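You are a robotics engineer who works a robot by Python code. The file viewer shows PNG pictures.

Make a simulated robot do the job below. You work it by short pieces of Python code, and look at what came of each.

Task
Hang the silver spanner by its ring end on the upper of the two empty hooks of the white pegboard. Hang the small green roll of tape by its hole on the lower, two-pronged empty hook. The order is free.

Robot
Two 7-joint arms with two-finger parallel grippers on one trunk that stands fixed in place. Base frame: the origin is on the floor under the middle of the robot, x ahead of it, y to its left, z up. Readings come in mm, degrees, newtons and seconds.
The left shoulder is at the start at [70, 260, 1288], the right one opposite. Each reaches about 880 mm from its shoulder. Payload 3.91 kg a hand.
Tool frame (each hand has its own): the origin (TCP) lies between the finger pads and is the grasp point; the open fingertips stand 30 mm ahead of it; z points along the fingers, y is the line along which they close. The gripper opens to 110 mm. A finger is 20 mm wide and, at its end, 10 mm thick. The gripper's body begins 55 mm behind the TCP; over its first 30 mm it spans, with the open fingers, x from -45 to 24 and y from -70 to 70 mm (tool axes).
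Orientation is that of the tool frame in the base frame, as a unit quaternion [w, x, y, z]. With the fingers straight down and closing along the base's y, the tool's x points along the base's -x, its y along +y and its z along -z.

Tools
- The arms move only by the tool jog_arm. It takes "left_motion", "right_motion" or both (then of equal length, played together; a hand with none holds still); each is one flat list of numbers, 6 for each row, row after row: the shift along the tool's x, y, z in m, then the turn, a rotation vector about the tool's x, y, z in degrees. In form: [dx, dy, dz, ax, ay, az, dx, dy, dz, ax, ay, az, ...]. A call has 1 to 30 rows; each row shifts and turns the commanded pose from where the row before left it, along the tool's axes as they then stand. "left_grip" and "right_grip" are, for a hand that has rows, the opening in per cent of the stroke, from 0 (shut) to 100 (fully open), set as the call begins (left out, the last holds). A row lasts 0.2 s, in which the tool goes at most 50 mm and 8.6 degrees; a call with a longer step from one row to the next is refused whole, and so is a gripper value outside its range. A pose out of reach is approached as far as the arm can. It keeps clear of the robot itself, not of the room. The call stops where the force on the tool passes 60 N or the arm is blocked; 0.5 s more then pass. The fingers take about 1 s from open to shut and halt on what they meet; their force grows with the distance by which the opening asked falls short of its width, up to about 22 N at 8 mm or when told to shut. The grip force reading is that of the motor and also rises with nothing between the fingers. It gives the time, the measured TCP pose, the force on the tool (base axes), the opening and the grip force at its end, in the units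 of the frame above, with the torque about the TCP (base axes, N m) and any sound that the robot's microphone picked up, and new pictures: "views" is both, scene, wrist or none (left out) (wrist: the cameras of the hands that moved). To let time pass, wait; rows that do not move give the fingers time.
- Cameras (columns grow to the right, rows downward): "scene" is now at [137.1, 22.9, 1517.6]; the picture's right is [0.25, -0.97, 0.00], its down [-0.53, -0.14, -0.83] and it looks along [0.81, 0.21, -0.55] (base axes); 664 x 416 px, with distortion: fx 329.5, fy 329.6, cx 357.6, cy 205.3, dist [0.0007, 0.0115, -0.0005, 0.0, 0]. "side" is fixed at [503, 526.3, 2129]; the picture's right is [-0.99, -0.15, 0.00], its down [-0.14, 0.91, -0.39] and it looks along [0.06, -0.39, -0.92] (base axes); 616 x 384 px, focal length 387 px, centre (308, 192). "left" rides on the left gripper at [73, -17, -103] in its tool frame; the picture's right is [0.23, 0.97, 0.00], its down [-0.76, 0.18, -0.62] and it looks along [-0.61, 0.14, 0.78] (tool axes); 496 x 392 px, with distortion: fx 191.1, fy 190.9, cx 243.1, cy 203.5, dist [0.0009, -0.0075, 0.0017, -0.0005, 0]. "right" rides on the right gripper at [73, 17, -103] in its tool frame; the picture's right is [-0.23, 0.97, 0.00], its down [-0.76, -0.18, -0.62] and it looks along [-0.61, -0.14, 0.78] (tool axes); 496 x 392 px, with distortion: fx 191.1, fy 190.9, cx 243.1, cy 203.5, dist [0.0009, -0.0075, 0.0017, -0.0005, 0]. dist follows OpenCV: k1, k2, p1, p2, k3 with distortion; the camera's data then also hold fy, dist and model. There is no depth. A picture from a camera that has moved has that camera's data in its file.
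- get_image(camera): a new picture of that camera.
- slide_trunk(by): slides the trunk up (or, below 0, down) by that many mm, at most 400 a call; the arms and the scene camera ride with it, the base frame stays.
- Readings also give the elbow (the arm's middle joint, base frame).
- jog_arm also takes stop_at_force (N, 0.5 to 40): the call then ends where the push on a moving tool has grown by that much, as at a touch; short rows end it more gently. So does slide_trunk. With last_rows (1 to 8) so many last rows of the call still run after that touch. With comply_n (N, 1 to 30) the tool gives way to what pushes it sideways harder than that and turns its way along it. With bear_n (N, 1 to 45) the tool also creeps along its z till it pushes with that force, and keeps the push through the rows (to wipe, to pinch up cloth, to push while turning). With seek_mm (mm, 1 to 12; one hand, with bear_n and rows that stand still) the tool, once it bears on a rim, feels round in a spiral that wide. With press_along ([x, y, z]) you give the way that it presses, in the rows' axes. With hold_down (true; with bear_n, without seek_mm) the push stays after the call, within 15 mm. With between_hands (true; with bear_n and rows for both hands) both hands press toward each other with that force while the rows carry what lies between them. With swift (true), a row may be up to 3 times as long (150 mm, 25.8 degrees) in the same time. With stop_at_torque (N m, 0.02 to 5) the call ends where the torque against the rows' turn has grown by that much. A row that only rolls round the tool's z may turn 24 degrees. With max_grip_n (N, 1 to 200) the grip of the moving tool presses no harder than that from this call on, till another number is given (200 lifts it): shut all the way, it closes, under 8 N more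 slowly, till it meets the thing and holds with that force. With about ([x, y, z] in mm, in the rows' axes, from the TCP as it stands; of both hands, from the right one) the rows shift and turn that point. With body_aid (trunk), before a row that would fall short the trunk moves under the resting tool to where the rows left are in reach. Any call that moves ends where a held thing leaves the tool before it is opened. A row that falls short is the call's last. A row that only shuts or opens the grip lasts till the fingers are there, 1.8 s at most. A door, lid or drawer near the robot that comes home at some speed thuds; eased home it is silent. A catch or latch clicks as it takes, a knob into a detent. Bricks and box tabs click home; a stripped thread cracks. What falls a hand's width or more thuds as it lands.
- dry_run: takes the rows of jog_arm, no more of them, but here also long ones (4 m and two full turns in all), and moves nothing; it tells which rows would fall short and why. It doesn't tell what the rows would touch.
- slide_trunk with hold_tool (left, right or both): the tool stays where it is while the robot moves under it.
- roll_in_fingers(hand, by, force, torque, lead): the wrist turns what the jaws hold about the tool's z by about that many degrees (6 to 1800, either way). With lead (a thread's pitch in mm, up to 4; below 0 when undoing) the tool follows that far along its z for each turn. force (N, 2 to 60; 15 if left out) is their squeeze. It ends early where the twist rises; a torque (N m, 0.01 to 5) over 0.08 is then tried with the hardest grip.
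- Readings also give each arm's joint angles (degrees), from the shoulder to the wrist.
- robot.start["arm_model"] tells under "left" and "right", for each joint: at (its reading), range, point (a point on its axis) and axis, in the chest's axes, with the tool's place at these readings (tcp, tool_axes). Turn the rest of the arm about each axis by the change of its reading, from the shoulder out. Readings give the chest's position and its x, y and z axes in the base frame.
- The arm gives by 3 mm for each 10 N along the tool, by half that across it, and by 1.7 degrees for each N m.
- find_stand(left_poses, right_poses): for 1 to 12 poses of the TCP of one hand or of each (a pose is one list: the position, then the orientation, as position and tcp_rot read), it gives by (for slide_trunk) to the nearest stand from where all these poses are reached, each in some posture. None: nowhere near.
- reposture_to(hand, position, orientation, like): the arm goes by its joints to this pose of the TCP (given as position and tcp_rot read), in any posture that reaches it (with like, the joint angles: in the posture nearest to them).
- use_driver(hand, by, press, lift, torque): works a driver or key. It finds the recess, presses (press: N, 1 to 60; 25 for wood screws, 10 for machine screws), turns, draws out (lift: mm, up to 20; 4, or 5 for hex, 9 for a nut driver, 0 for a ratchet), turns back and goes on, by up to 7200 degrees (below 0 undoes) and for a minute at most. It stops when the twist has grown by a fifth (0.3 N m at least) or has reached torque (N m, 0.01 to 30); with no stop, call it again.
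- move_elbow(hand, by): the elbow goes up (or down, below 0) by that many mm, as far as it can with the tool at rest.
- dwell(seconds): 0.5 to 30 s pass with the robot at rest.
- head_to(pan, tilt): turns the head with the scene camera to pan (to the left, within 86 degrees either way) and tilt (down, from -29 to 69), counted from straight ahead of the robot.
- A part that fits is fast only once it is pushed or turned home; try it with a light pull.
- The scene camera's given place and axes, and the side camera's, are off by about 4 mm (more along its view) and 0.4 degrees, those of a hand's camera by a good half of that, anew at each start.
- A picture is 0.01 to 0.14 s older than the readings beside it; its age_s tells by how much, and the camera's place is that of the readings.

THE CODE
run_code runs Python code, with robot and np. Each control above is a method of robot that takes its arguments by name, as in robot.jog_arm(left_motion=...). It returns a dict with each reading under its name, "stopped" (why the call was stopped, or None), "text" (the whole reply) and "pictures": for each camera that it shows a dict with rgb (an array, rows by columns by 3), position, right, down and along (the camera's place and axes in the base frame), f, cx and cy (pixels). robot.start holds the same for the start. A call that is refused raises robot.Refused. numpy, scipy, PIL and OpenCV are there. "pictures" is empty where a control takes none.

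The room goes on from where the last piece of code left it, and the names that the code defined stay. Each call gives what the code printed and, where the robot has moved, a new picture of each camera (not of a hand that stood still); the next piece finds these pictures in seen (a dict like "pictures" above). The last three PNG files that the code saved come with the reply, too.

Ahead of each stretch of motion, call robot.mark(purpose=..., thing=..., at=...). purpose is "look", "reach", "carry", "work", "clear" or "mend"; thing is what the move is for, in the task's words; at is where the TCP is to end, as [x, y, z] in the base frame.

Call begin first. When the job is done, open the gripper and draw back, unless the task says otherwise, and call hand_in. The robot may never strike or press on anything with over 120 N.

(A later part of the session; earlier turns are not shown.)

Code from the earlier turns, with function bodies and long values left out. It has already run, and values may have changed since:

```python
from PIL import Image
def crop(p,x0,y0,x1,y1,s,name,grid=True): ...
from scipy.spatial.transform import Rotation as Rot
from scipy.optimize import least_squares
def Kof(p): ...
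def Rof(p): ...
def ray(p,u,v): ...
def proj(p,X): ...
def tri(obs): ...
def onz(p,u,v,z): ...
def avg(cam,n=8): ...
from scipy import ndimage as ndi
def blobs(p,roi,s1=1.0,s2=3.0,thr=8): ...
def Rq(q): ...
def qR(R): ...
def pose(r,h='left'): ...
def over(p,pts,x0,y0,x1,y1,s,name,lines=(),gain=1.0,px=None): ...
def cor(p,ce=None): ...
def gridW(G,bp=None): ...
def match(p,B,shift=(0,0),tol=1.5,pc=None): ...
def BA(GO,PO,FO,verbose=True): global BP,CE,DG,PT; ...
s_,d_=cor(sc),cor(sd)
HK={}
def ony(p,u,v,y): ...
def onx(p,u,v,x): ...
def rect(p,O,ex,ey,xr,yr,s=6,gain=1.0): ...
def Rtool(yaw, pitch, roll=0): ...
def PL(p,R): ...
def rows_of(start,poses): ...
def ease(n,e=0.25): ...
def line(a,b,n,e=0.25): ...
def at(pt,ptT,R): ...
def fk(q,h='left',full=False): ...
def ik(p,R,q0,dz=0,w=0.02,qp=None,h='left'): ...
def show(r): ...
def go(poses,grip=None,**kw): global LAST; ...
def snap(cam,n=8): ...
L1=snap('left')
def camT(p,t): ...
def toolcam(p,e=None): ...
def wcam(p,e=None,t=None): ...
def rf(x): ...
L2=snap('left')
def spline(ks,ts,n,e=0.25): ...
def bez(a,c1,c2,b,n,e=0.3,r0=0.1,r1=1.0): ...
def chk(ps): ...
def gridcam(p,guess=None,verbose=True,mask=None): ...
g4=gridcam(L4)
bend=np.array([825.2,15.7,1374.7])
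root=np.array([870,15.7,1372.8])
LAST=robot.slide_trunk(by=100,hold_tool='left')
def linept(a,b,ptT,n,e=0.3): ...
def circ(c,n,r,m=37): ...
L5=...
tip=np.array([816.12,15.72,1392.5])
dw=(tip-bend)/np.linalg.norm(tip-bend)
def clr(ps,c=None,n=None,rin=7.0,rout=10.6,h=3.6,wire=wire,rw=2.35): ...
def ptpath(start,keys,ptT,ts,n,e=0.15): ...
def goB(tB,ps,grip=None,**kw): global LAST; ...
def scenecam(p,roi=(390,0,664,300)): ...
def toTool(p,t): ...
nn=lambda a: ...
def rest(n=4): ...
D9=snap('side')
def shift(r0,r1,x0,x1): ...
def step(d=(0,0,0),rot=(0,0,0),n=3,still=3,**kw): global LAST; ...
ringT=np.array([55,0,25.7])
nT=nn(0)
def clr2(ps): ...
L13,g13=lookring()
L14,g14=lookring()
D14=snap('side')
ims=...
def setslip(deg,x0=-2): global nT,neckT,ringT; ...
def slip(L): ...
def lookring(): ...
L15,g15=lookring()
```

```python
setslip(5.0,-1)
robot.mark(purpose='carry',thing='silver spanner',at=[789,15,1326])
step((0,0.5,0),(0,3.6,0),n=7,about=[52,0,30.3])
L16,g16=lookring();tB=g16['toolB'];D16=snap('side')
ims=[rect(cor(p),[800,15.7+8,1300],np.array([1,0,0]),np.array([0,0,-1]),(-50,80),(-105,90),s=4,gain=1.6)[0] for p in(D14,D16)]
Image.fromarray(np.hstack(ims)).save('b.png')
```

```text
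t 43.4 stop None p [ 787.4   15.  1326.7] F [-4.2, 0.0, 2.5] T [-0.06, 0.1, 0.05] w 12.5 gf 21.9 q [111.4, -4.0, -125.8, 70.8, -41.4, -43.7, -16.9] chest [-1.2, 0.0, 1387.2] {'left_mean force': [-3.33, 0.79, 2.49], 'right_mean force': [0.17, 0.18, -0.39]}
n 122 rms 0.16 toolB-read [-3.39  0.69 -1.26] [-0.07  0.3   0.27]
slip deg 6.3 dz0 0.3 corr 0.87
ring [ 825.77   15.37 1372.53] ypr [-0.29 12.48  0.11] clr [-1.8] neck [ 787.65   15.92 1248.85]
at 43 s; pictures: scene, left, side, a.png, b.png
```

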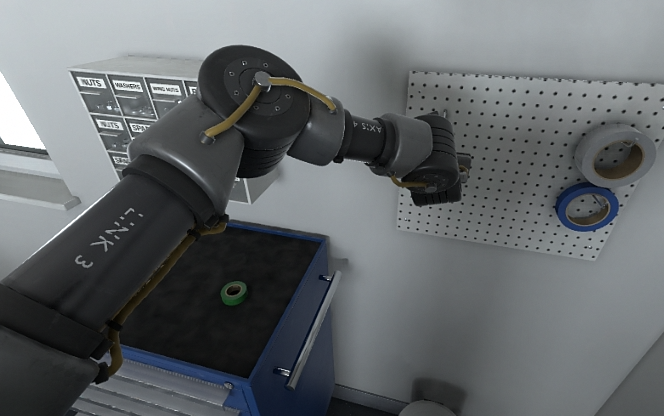

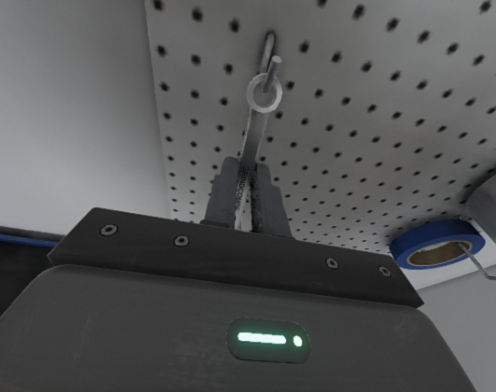

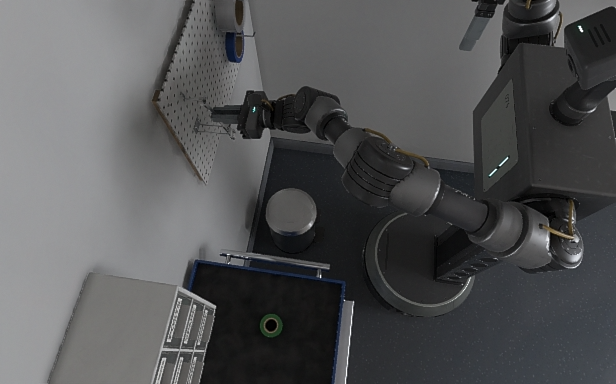

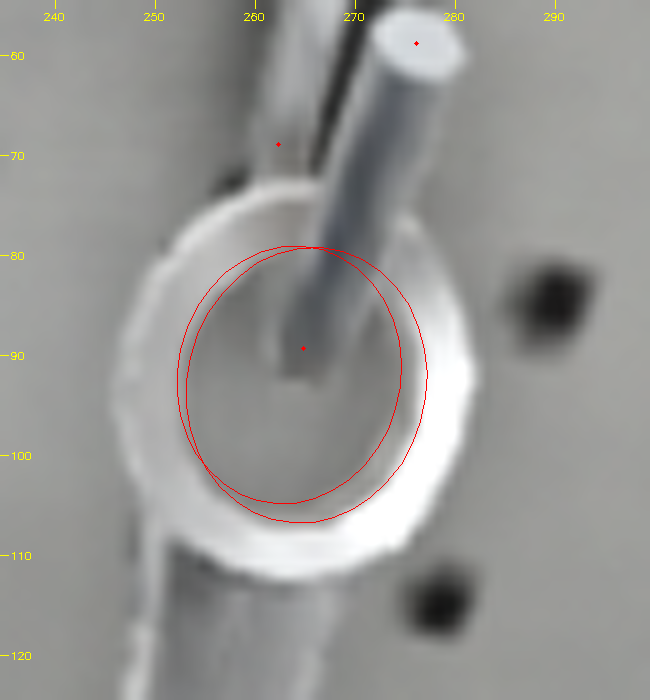

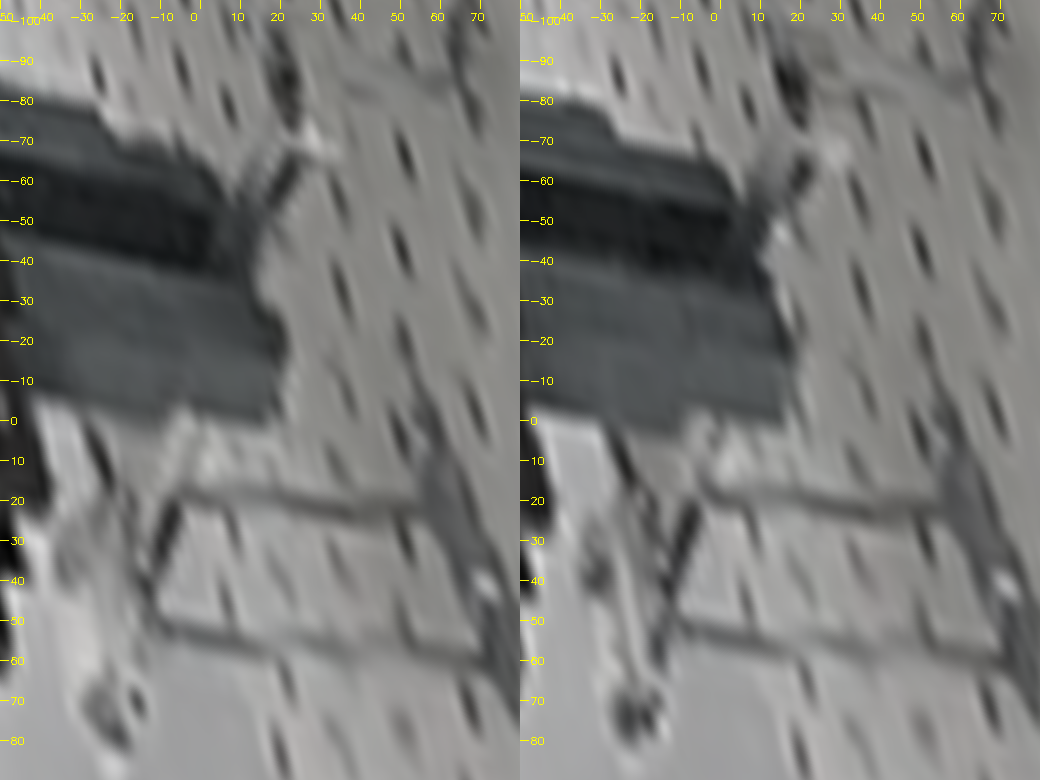

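```python
setslip(6.4,-2)
ax=(ringT-neckT)/np.linalg.norm(ringT-neckT)
robot.mark(purpose='mend',thing='silver spanner',at=[789,24,1326])
step((0,0,0),-20*ax,n=10,about=[0,0,26.2],stop_at_torque=0.15,stop_at_force=6)
L17,g17=lookring();tB=g17['toolB'];D17=snap('side')
ims=[rect(cor(p),[800,15.7+8,1300],np.array([1,0,0]),np.array([0,0,-1]),(-50,80),(-105,90),s=4,gain=1.6)[0] for p in(D16,D17)]
Image.fromarray(np.hstack(ims)).save('b.png')
```

```text
t 46.3 stop None p [ 790.4   23.9 1325.5] F [-1.1, 0.4, 2.6] T [-0.16, -0.13, 0.1] w 12.5 gf 22.4 q [108.2, 11.1, -124.8, 78.8, -6.8, -36.0, -44.4] chest [-1.5, 0.6, 1386.3] {'left_mean force': [-0.81, 0.37, 2.48], 'right_mean force': [-0.24, 0.12, 0.32]}
n 148 rms 0.16 toolB-read [-2.56  1.69 -1.02] [0.05 0.44 0.22]
slip deg 6.1 dz0 0.2 corr 0.8
ring [ 829.24   16.45 1372.  ] ypr [-20.61  11.03  -6.29] clr [-0.26] neck [ 788.78   16.68 1248.75]
at 46 s; pictures: scene, left, side, a.png, b.png
```

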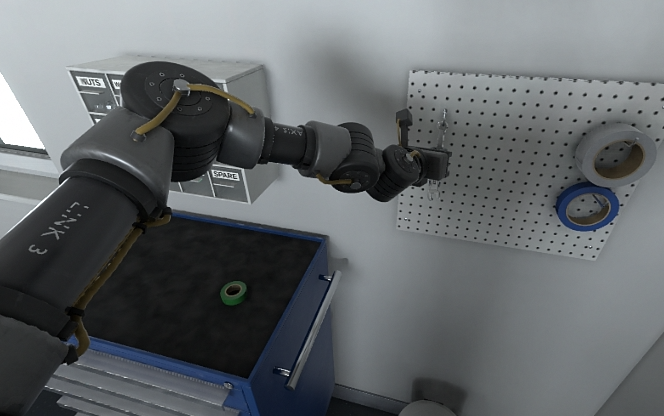

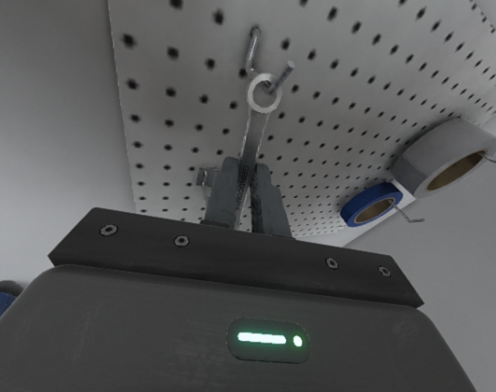

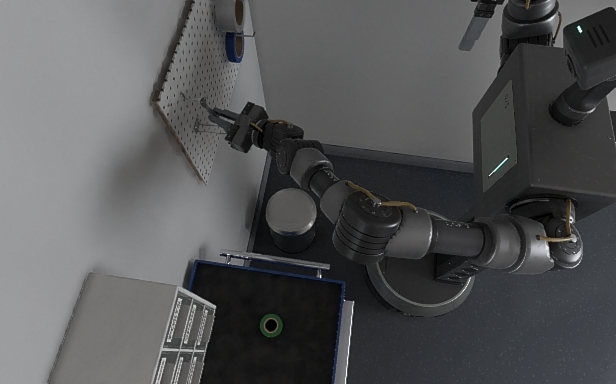

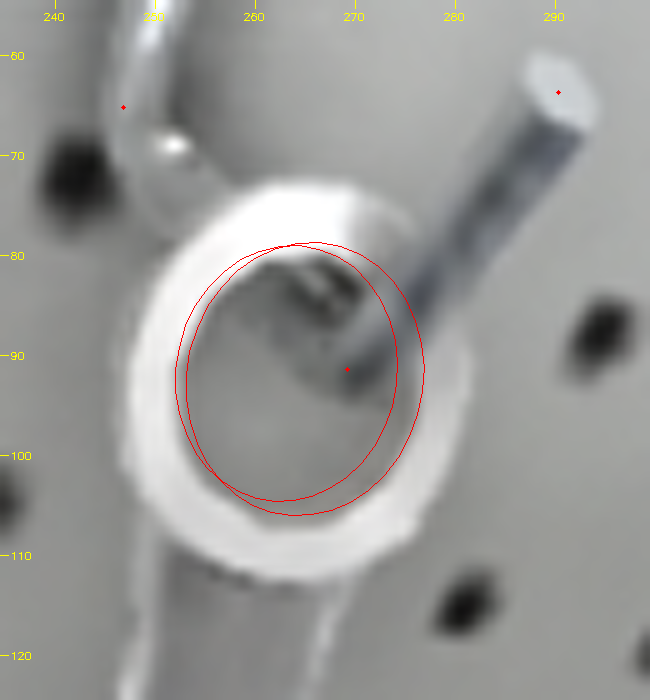

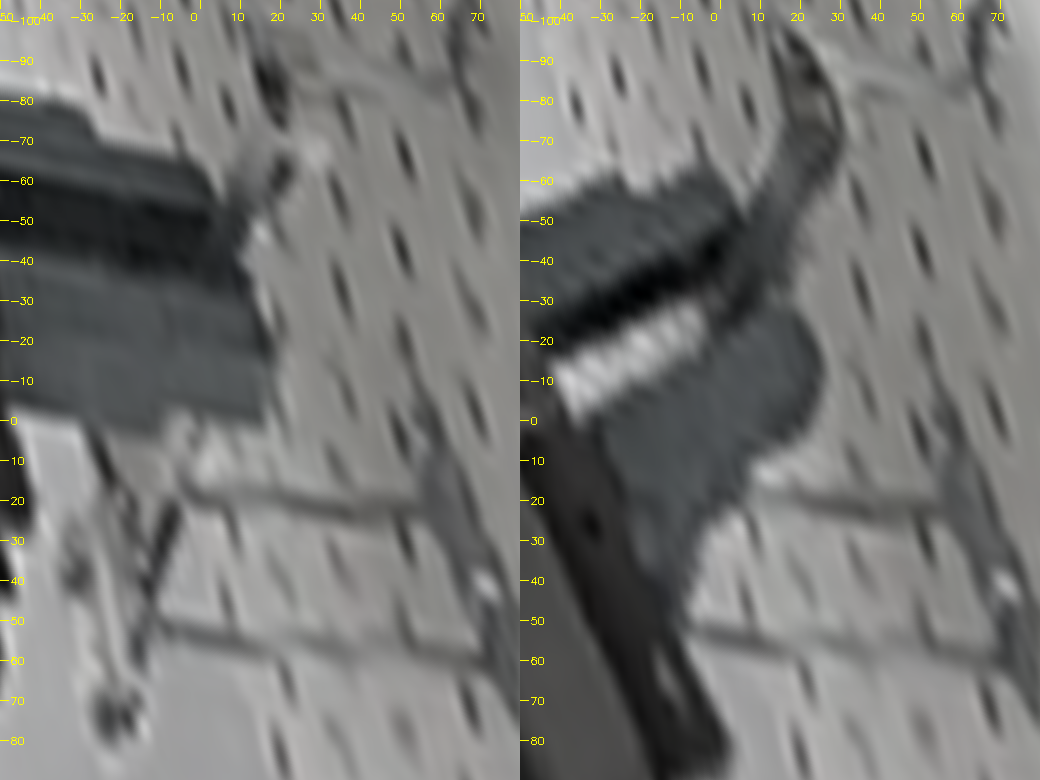

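```python
setslip(6.2,-2)
ax=(ringT-neckT)/np.linalg.norm(ringT-neckT)
rc=tB[0]+tB[1]@ringT;R_=tB[1]
def Rsw(th,ps_,roll=-0.25): return Rot.from_euler('x',roll,degrees=True).as_matrix()@Rot.from_euler('y',-th,degrees=True).as_matrix()@R_@Rot.from_rotvec(ax*ps_,degrees=True).as_matrix()
keys=[(rc+[0,0,0.3],Rsw(3,0)),(rc+[2,0,0.5],Rsw(8,2)),(rc+[14,-0.2,0.0],Rsw(18,18))]
ps=ptpath(tB,keys,ringT,[0,6,12,24],24,0.12)
print(ps[-1][1]@ax,robot.dry_run(left_motion=rows_of(tB,ps))['text'])
robot.mark(purpose='carry',thing='silver spanner',at=ps[-1][0].tolist())
goB(tB,ps+[ps[-1]]*2,stop_at_force=4.5)
L18,g18=lookring();tB=g18['toolB'];D18=snap('side')
crop(np.clip(D18['f32']*1.5,0,255),170,70,270,160,10,'b.png')
```

```text
[-0.  0.  1.] every row is in reach
t 51.6 stop None p [ 819.3   15.5 1314.2] F [0.5, 0.4, -0.2] T [0.01, -0.03, 0.02] w 12.5 gf 21.9 q [97.3, 1.2, -123.8, 64.6, 1.5, -60.7, -57.3] chest [-0.0, -0.0, 1387.7] {'left_mean force': [0.19, 0.97, 0.08], 'right_mean force': [0.2, -0.19, -0.41]}
n 96 rms 0.19 toolB-read [-1.91  0.65 -1.41] [-0.14  0.29  0.28]
slip deg 5.6 dz0 0.07 corr 0.82
ring [ 843.8    15.34 1370.62] ypr [-2.14 -5.55 -0.19] clr [0.61] neck [ 843.11   15.04 1240.95]
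at 52 s; pictures: scene, left, side, a.png, b.png
```

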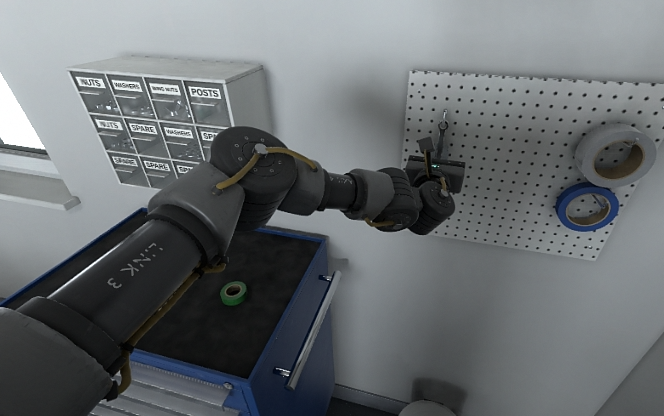

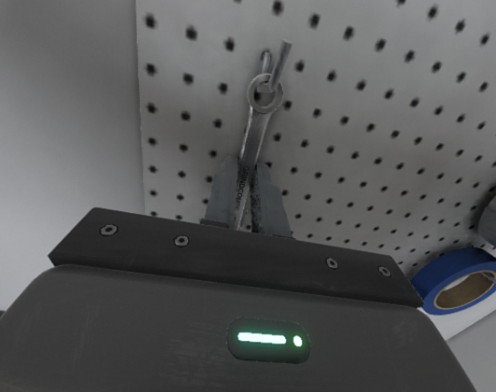

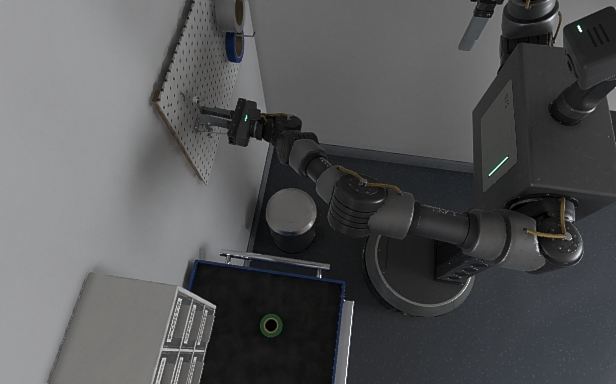

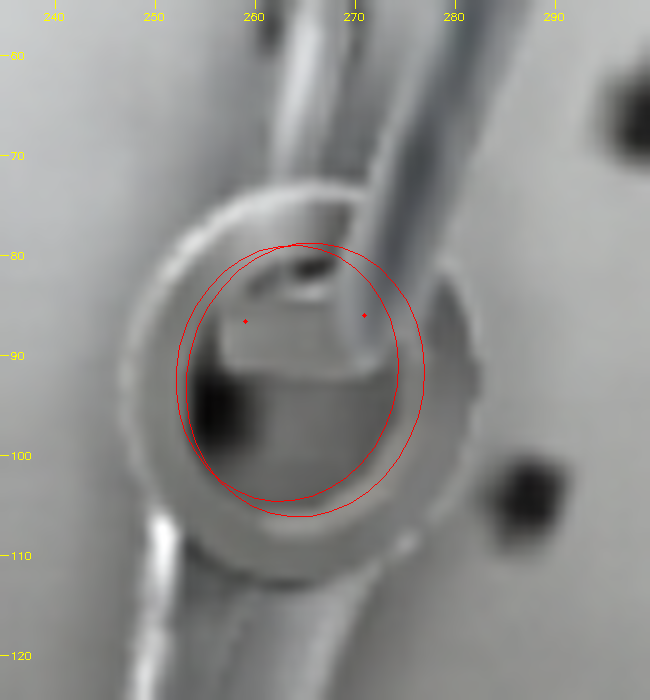

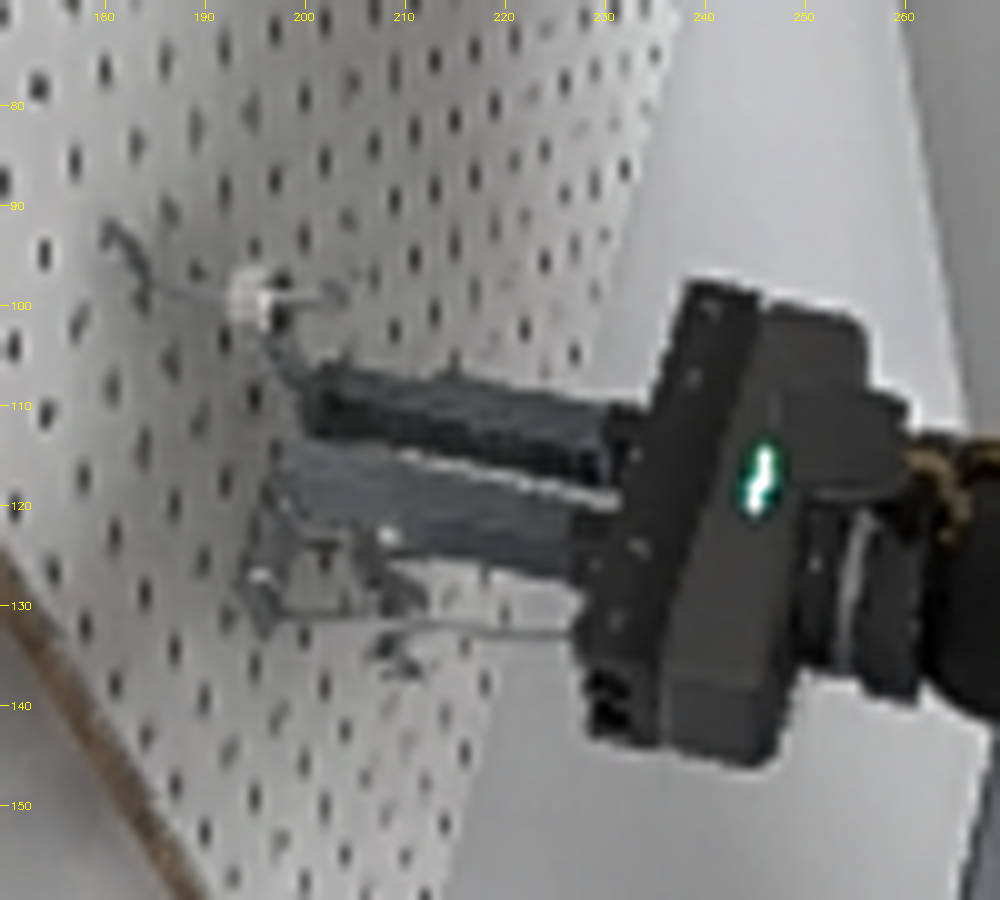

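```python
a=pose(LAST);b=(np.array([705,55,1318.]),Rtool(-3,15))
ps=[a]*3+bez(a,a[0]+[-60,0,0],b[0]+[25,-30,0],b,11,r0=0.3)
robot.mark(purpose='clear',thing='silver spanner',at=b[0].tolist())
if chk(ps):
    go(ps,grip=80)
    L19=snap('left');g19=gridcam(L19);D19=snap('side');S19=snap('scene')
    over(g19,[HK[k][0] for k in HK if k[:2]=='lo'],230,20,380,230,5,'a.png',gain=1.4)
    crop(np.clip(D19['f32']*1.5,0,255),170,70,270,160,10,'b.png')
    Image.fromarray(np.hstack([rect(wcam(L),[615,465,979.2],np.array([1,0,0]),np.array([0,-1,0]),(-40,40),(-40,40),s=7,gain=1.8)[0] for L in(L1,L2)])).save('c.png')
    for yaw in(0,20,40):
        print(yaw,robot.dry_run(left_motion=rows_of(pose(LAST),[(np.array([620,300,1180.]),Rtool(yaw/2,60)),(np.array([616,466,1050.]),Rtool(yaw,90)),(np.array([616,466,992.]),Rtool(yaw,90))]))['text'])
```

```text
max step 15.098585796470287 3.5763226433774356 every row is in reach
t 55.7 stop None p [ 705.    56.3 1315.3] F [-0.7, -0.8, -0.7] T [-0.03, 0.01, 0.03] w 88.0 gf 0.1 q [79.1, 16.8, -68.3, 97.3, -48.6, -75.1, -63.7] chest [0.1, 0.1, 1387.7] {}
  err [ 0.   1.3 -2.7] [-0.1  -0.04 -0.26]
n 194 rms 0.13 toolB-read [-1.73 -0.03 -0.45] [0.03 0.28 0.23]
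0 every row is in reach
20 every row is in reach
40 every row is in reach
at 56 s; pictures: scene, left, side, a.png, b.png, c.png
```

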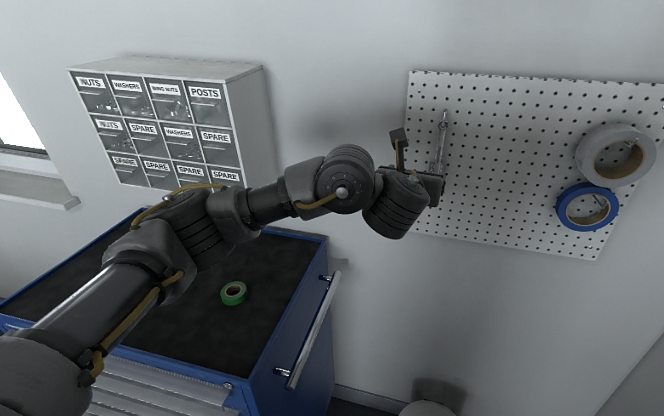

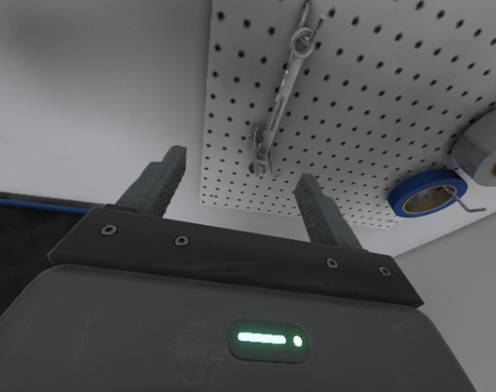

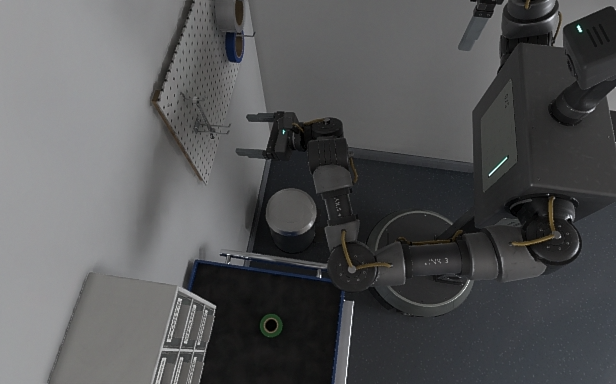

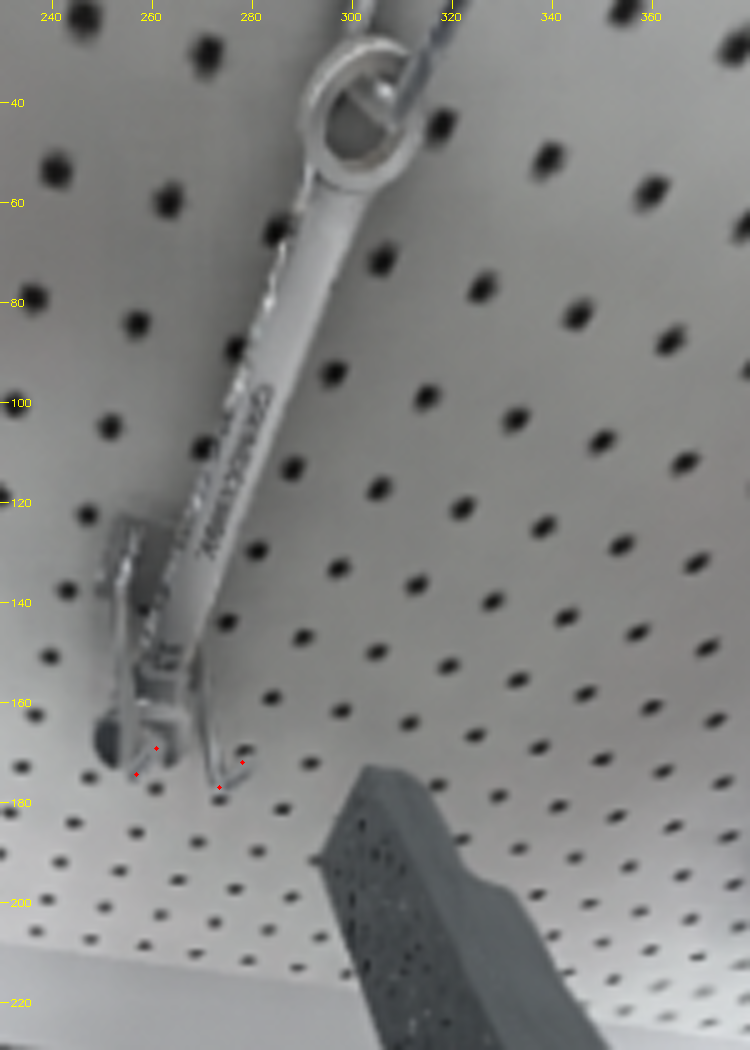

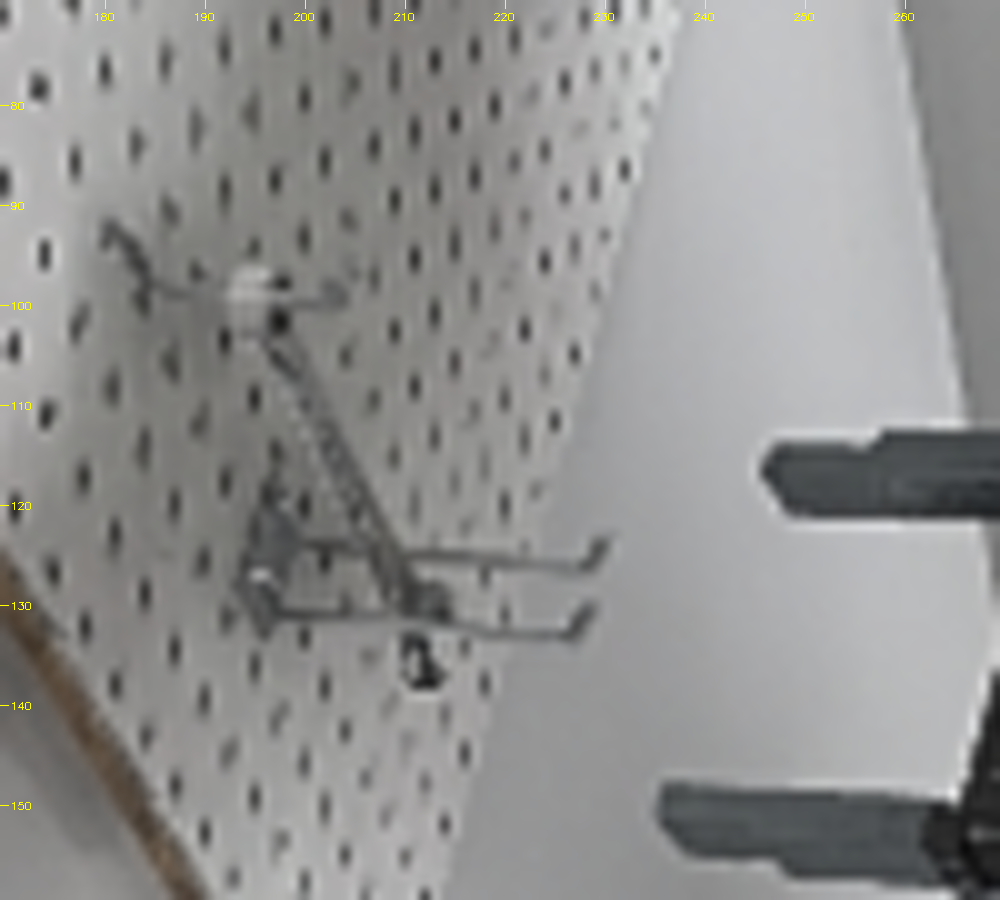

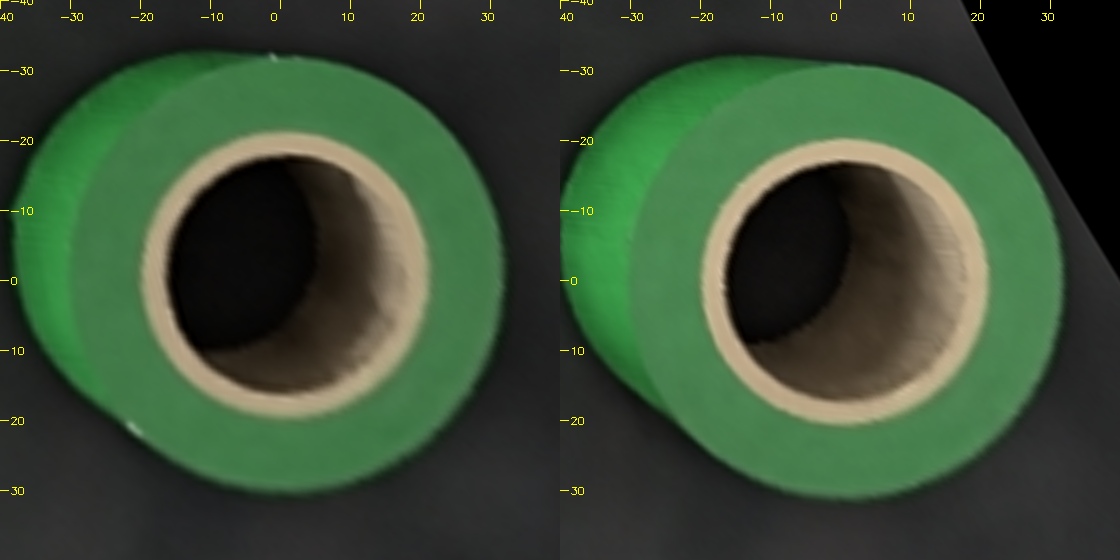

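```python
a=pose(LAST);Rt=Rtool(15,90);gt=np.array([615.7,465.3,993.]);b=(gt+[0,0,32],Rt)
ps=bez(a,a[0]+[-70,120,-30],b[0]+[-10,-20,130],b,21,r0=0.0,r1=0.85)
cams=np.array([p+R@[73,-17,-103] for p,R in ps]);print(cams[::2].round())
robot.mark(purpose='reach',thing='small green roll of tape',at=gt.tolist())
if chk(ps):
    go(ps)
    L20=snap('left');pp,RR=pose(LAST)
    Image.fromarray(rect(toolcam(L20),[0,0,pp[2]-979.2],np.array([1,0,0]),np.array([0,1,0]),(-50,50),(-55,55),s=7,gain=1.6)[0]).save('a.png')
```

```text
[[ 624.   83. 1412.]
 [ 620.  107. 1411.]
 [ 617.  150. 1404.]
 [ 621.  209. 1388.]
 [ 630.  269. 1363.]
 [ 642.  328. 1329.]
 [ 656.  386. 1286.]
 [ 672.  441. 1233.]
 [ 680.  480. 1180.]
 [ 681.  497. 1145.]
 [ 682.  501. 1128.]]
max step 33.45149933024699 5.685105364295797 every row is in reach
t 61.6 stop None p [ 617.3  462.8 1025.4] F [-0.6, -0.3, -0.4] T [-0.02, 0.05, 0.0] w 88.0 gf 0.2 q [91.5, 36.1, -123.4, 55.1, -62.9, 19.0, -51.6] chest [0.1, 0.3, 1387.7] {}
  err [ 1.6 -2.5  0.4] [ 0.01 -0.11  0.17]
at 62 s; pictures: scene, left, side, a.png
```

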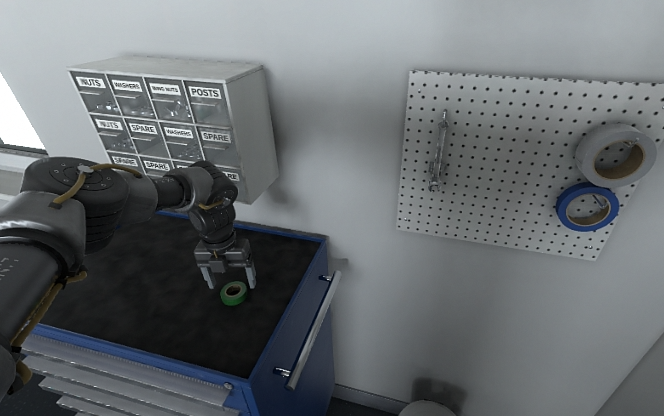

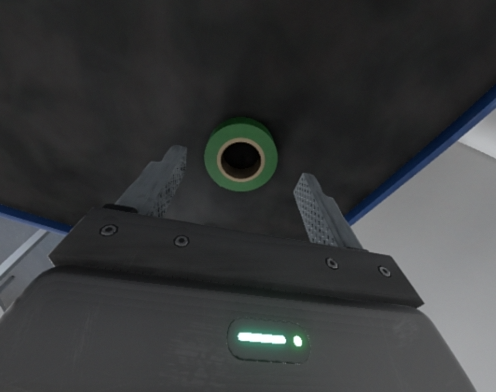

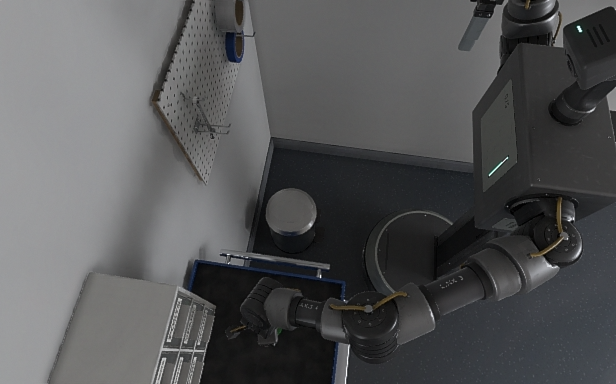

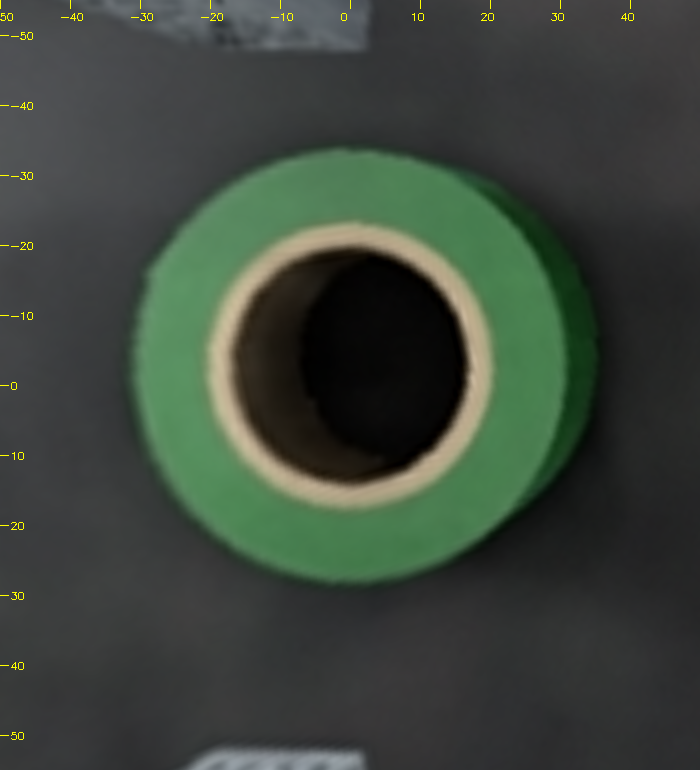

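```python
a=pose(LAST);b=(a[0]+a[1]@[0,-2.6,32],a[1])
robot.mark(purpose='reach',thing='small green roll of tape',at=b[0].tolist())
go(line(a,b,6),grip=70)
LAST=robot.jog_arm(left_motion=[0]*6,left_grip=0);show(LAST)
L21=snap('left');pp,RR=pose(LAST)
def fittape(L,z0):
    # fit the core's outer edge and the hole's edge on the near face
    tc=toolcam(L);im,raw=rect(tc,[0,0,z0],np.array([1,0,0]),np.array([0,1,0]),(-45,45),(-45,45),s=8,gain=1.6)
    ch=(raw[...,0]-raw[...,1])/(raw[...,0]+raw[...,1]+1);pts=[]
    for t in np.radians(np.arange(0,360,6)):
        rs=np.arange(17,25,.1);v=ndi.map_coordinates(ch,[(45+rs*np.sin(t))*8,(45+rs*np.cos(t))*8],order=1);d=np.gradient(ndi.gaussian_filter1d(v,4));r_=rs[d.argmin()];pts.append([r_*np.cos(t),r_*np.sin(t)])
    pts=np.array(pts);s=least_squares(lambda c:np.linalg.norm(pts-c[:2],axis=1)-c[2],[0,0,20],loss='soft_l1',f_scale=0.2);print('core',s.x,s.fun.std().round(2));return im
fittape(L20,46.2)
Image.fromarray(fittape(L21,pp[2]-979.2)).save('a.png')
```

```text
t 63.1 stop None p [615.9 464.8 993.7] F [0.4, -0.4, 0.0] T [-0.01, -0.01, -0.02] w 77.1 gf 0.1 q [87.5, 35.0, -123.6, 51.6, -59.9, 19.2, -52.4] chest [0.3, 0.1, 1387.7] {}
  err [-0.78 -0.52  0.3 ] [0. 0. 0.]
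t 64.3 stop None p [614.2 466.7 993.5] F [0.1, -0.5, -0.2] T [0.03, 0.01, -0.01] w 60.7 gf 21.9 q [87.5, 35.1, -123.6, 51.7, -59.9, 19.2, -52.4] chest [-0.0, 0.2, 1387.7] {'left_mean force': [-0.03, 0.04, 0.25], 'right_mean force': [-0.02, 0.21, -0.12]}
core [-0.17 -2.7  20.65] 1.49
core [ 0.16  0.05 20.66] 0.08
at 64 s; pictures: scene, left, side, a.png
```

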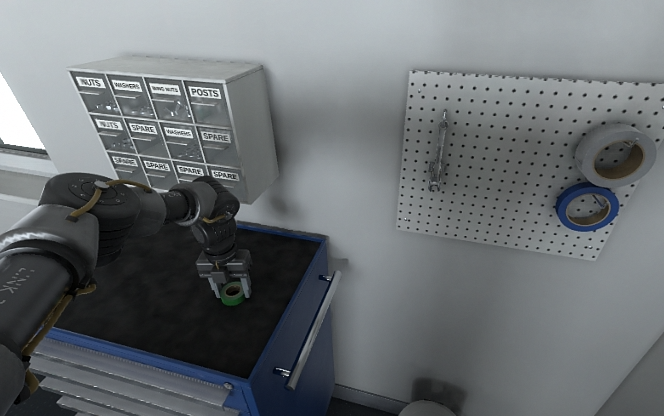

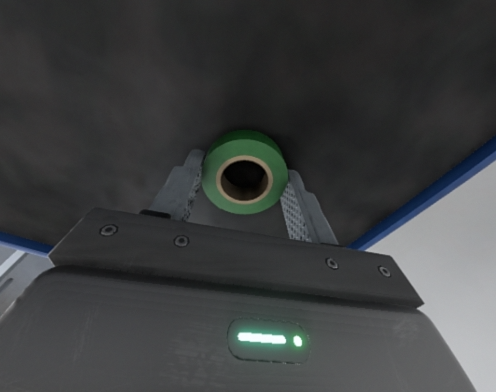

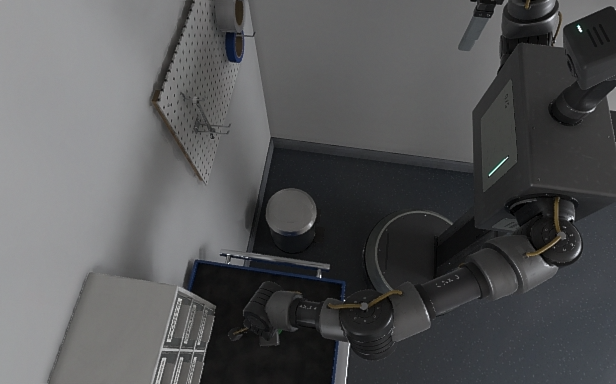

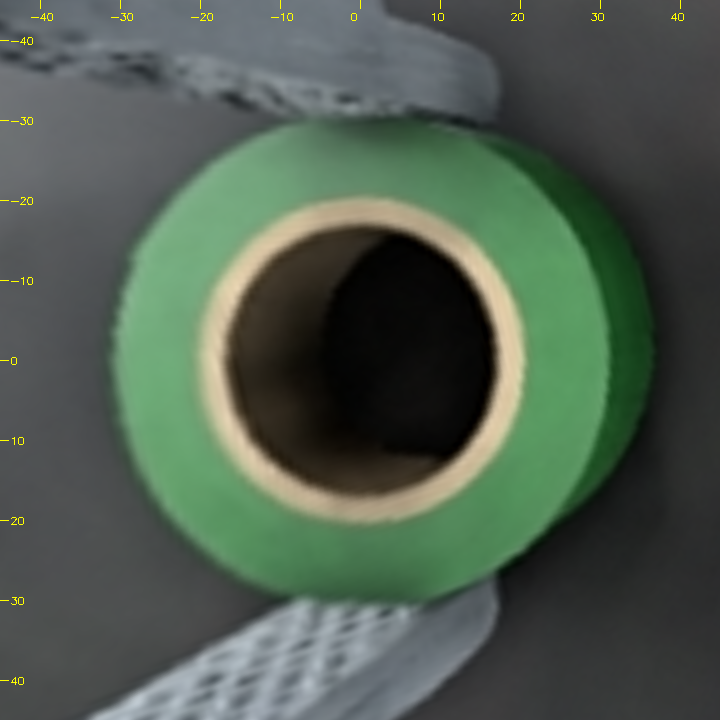

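```python
crop(np.clip((L19['f32']-50)*3,0,255),243,150,290,185,22,'a.png')
crop(np.clip((D19['f32']-30)*2.2,0,255),215,117,238,139,40,'b.png')
d19=cor(D19)
for n,y,uv in[('tipL',26.7,(228.3,130.2)),('tipR',4.7,(229.7,123.8)),('bendL',26.7,(226.9,133)),('bendR',4.7,(228.4,126.3))]:print(n,ony(d19,*uv,y))
print('tipR',tri([(g19,278.7,172.3),(g4,276.3,162),(s_,446,137.5)]),'bendR',tri([(g19,273.8,176),(g4,274.3,159.5),(s_,445.7,143.3)]))
print('tipL',tri([(g19,260.3,168.6),(g4,263,160.3),(s_,435,136.5)]))
```

```text
tipL [ 780.79   26.7  1269.42]
tipR [ 782.87    4.7  1265.34]
bendL [ 787.43   26.7  1254.1 ]
bendR [ 788.87    4.7  1251.91]
tipR (array([ 780.6 ,    6.62, 1267.08]), [[-1.3, 0.3], [1.3, -0.1], [-0.2, -0.1]]) bendR (array([ 790.64,    4.82, 1250.88]), [[-0.5, 0.2], [0.5, -0.1], [-0.0, -0.1]])
tipL (array([ 781.52,   27.25, 1266.96]), [[-0.3, 0.5], [-0.1, -0.1], [0.3, -0.2]])
at 64 s; pictures: a.png, b.png
```

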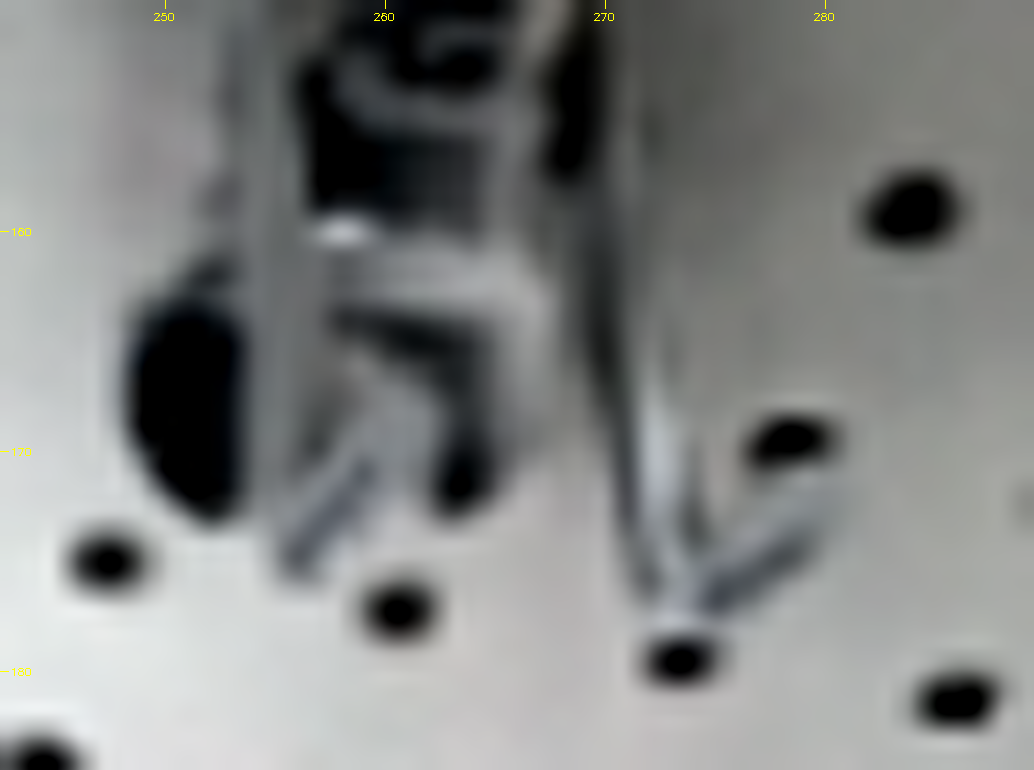

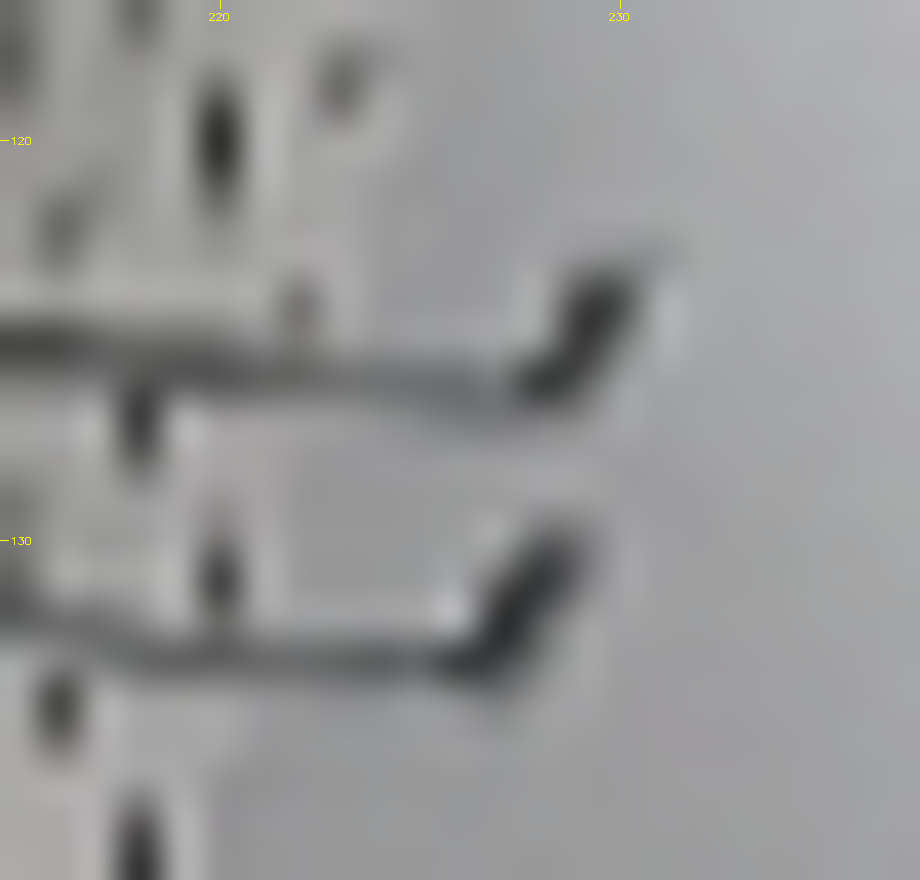

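```python
tapeT=np.array([0.2,0,23.8]);b2=np.array([790.0,15.7,1250.8]);t2=b2+[-9.1,0,17.8];r2=np.array([868,15.7,1243.9])
w2=np.r_[np.linspace(t2,b2,60),np.linspace(b2,r2,160)];w2=np.r_[w2+[0,11,0],w2-[0,11,0]]
def clrT(ps): return clr(ps,c=tapeT,n=np.array([0,0,1.]),rin=16.9,rout=31,h=9.5,wire=w2,rw=2.45)
for x,pi in[(783,42),(787,42),(790,38),(792,32),(795,26),(799,18),(803,10),(807,5)]:
    zs=np.arange(1235,1275,.25);c=clrT([at([x,15.7,z],tapeT,Rtool(0,pi)) for z in zs]);print(x,pi,zs[c.argmax()],c.max().round(2),zs[c>0][[0,-1]])
off=np.array([-1.9,0.5,-1.2])
a=pose(LAST);b=at(t2+24*dw-off,tapeT,Rtool(0,42))
ps=bez(a,a[0]+[-10,0,170],b[0]+[-80,110,30],b,24,r0=0.15)
cams=np.array([p+R@[73,-17,-103] for p,R in ps]);print(cams[:12:2].round(),clrT(ps)[-6:])
robot.mark(purpose='carry',thing='small green roll of tape',at=b[0].tolist())
def looktape():
    L=snap('left');g=gridcam(L);tB=g['toolB'];c=tB[0]+tB[1]@tapeT;n=tB[1][:,2];fittape(L,14.3)
    print('tape',c,'ypr',Rot.from_matrix(tB[1]@Rtool(0,0).T).as_euler('ZYX',degrees=True),'clr',clrT([tB]))
    over(g,[v+[0,s,0] for v in(t2,b2,r2) for s in(-11,11)],195,105,295,220,9,'a.png',lines=[circ(c-9.5*n,n,17),circ(c+9.5*n,n,17)],gain=1.5)
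    return L,g
if chk(ps):
    go(ps);L22,g22=looktape();D22=snap('side');crop(np.clip(D22['f32']*1.5,0,255),170,70,270,160,10,'b.png')
```

```text
783 42 1262.75 3.06 [1253.   1274.75]
787 42 1257.75 2.99 [1249.75 1268.  ]
790 38 1254.25 3.09 [1248.5 1262.5]
792 32 1252.75 3.09 [1246.75 1260.5 ]
795 26 1251.25 3.1 [1245.25 1258.75]
799 18 1250.0 3.23 [1243.25 1257.5 ]
803 10 1249.75 3.41 [1241.25 1258.  ]
807 5 1249.25 3.45 [1240.  1258.5]
[[ 680.  502. 1102.]
 [ 679.  499. 1128.]
 [ 680.  483. 1169.]
 [ 679.  445. 1226.]
 [ 678.  395. 1279.]
 [ 679.  339. 1325.]] [43.72 30.18 24.42 18.22 13.06  9.91]
max step 33.80920171139581 3.2382559576319947 every row is in reach
t 66.4 stop stopped in row 7 (left hand): the held thing left the tool; the commanded pose is now the measured one p [ 622.3  414.2 1114.1] F [-0.4, 0.0, 0.3] T [-0.02, 0.01, -0.01] w 0.0 gf 17.1 q [102.4, 38.1, -120.2, 70.6, -68.6, 14.1, -42.5] chest [2.0, 1.2, 1386.6] {}
  err [-131.77  398.98 -192.86] [-5.95 43.85 13.07]
Traceback (most recent call last):
  File "code43", line 13, in looktape
    L=snap('left');g=gridcam(L);tB=g['toolB'];c=tB[0]+tB[1]@tapeT;n=tB[1][:,2];fittape(L,14.3)
                     ~~~~~~~^^^
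  File "code16", line 10, in gridcam
    s=least_squares(lambda e:np.r_[(proj(cor(w,{'left':e}),Wg[ok])-Bs_[k[ok]]).ravel()/0.3,e[:3]/5,e[3:]/0.7],e,loss='soft_l1');e=s.x
  File "code16", line 10, in <lambda>
    s=least_squares(lambda e:np.r_[(proj(cor(w,{'left':e}),Wg[ok])-Bs_[k[ok]]).ravel()/0.3,e[:3]/5,e[3:]/0.7],e,loss='soft_l1');e=s.x
                                    ~~~~^^^^^^^^^^^^^^^^^^^^^^^^^^
  File "code2", line 16, in proj
    return uv[:,0,:]
           ~~^^^^^^^
TypeError: 'NoneType' object is not subscriptable
at 66 s; pictures: scene, left, side
```

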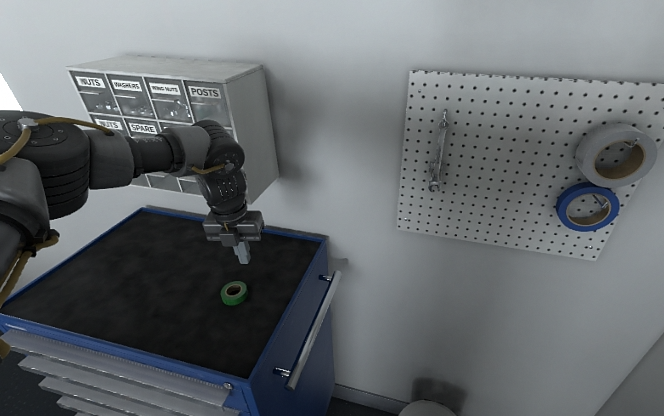

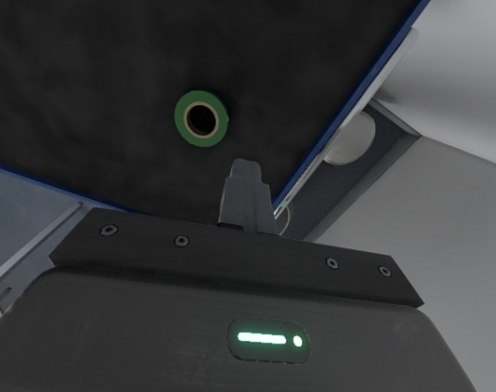

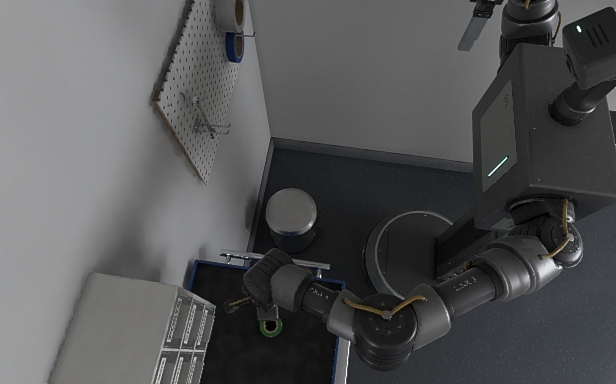

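```python
print(LAST['text'])
L22=snap('left');S22=snap('scene');D22=snap('side')
Image.fromarray(np.hstack([rect(p,[615,465,979.2],np.array([1,0,0]),np.array([0,-1,0]),(-45,45),(-45,45),s=5,gain=1.8)[0] for p in(wcam(L20),wcam(L21),wcam(L22))])).save('a.png')
Image.fromarray(np.hstack([rect(cor(p),[615,465,979.2],np.array([1,0,0]),np.array([0,-1,0]),(-55,45),(-45,55),s=3.5,gain=1.8)[0] for p in(S19,S22,D19,D22)])).save('b.png')
crop(np.clip(L21['f32']*1.8,0,255),150,120,340,250,6,'c.png')
```

```text
time: 66.4
left_position: [622.3, 414.2, 1114.1]
left_tcp_rot: [0.001, 0.992, 0.122, 0.034]
left_contact_force: [-0.4, 0.0, 0.3]
left_torque: [-0.02, 0.01, -0.01]
left_gripper_width: 0.0
left_grip_force: 17.1
left_joint angles: [102.4, 38.1, -120.2, 70.6, -68.6, 14.1, -42.5]
left_elbow: [382.1, 472.7, 1440.8]
right_position: [315.7, -32.7, 1665.1]
right_tcp_rot: [-0.002, 0.0, 1.0, -0.001]
right_contact_force: [-0.2, 0.0, 0.4]
right_torque: [0.01, -0.01, -0.01]
right_gripper_width: 110.1
right_grip_force: 0.1
right_joint angles: [159.6, 6.2, -116.3, 71.3, 56.1, 115.4, -64.8]
right_elbow: [216.8, -274.7, 1737.1]
left joints allow a turn about the tool's z of: [140.0, -220.0]
trunk travel left (down, up): [-897.0, 43.0]
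chest position: [2.0, 1.2, 1386.6]
chest axes: [[1.0, 0.0, -0.0008], [0.0, 1.0, -0.0005], [0.0008, 0.0005, 1.0]]
head pan, tilt: [14.7, 33.5]
stopped in row 7 (left hand): the held thing left the tool; the commanded pose is now the measured one
at 66 s; pictures: a.png, b.png, c.png
```

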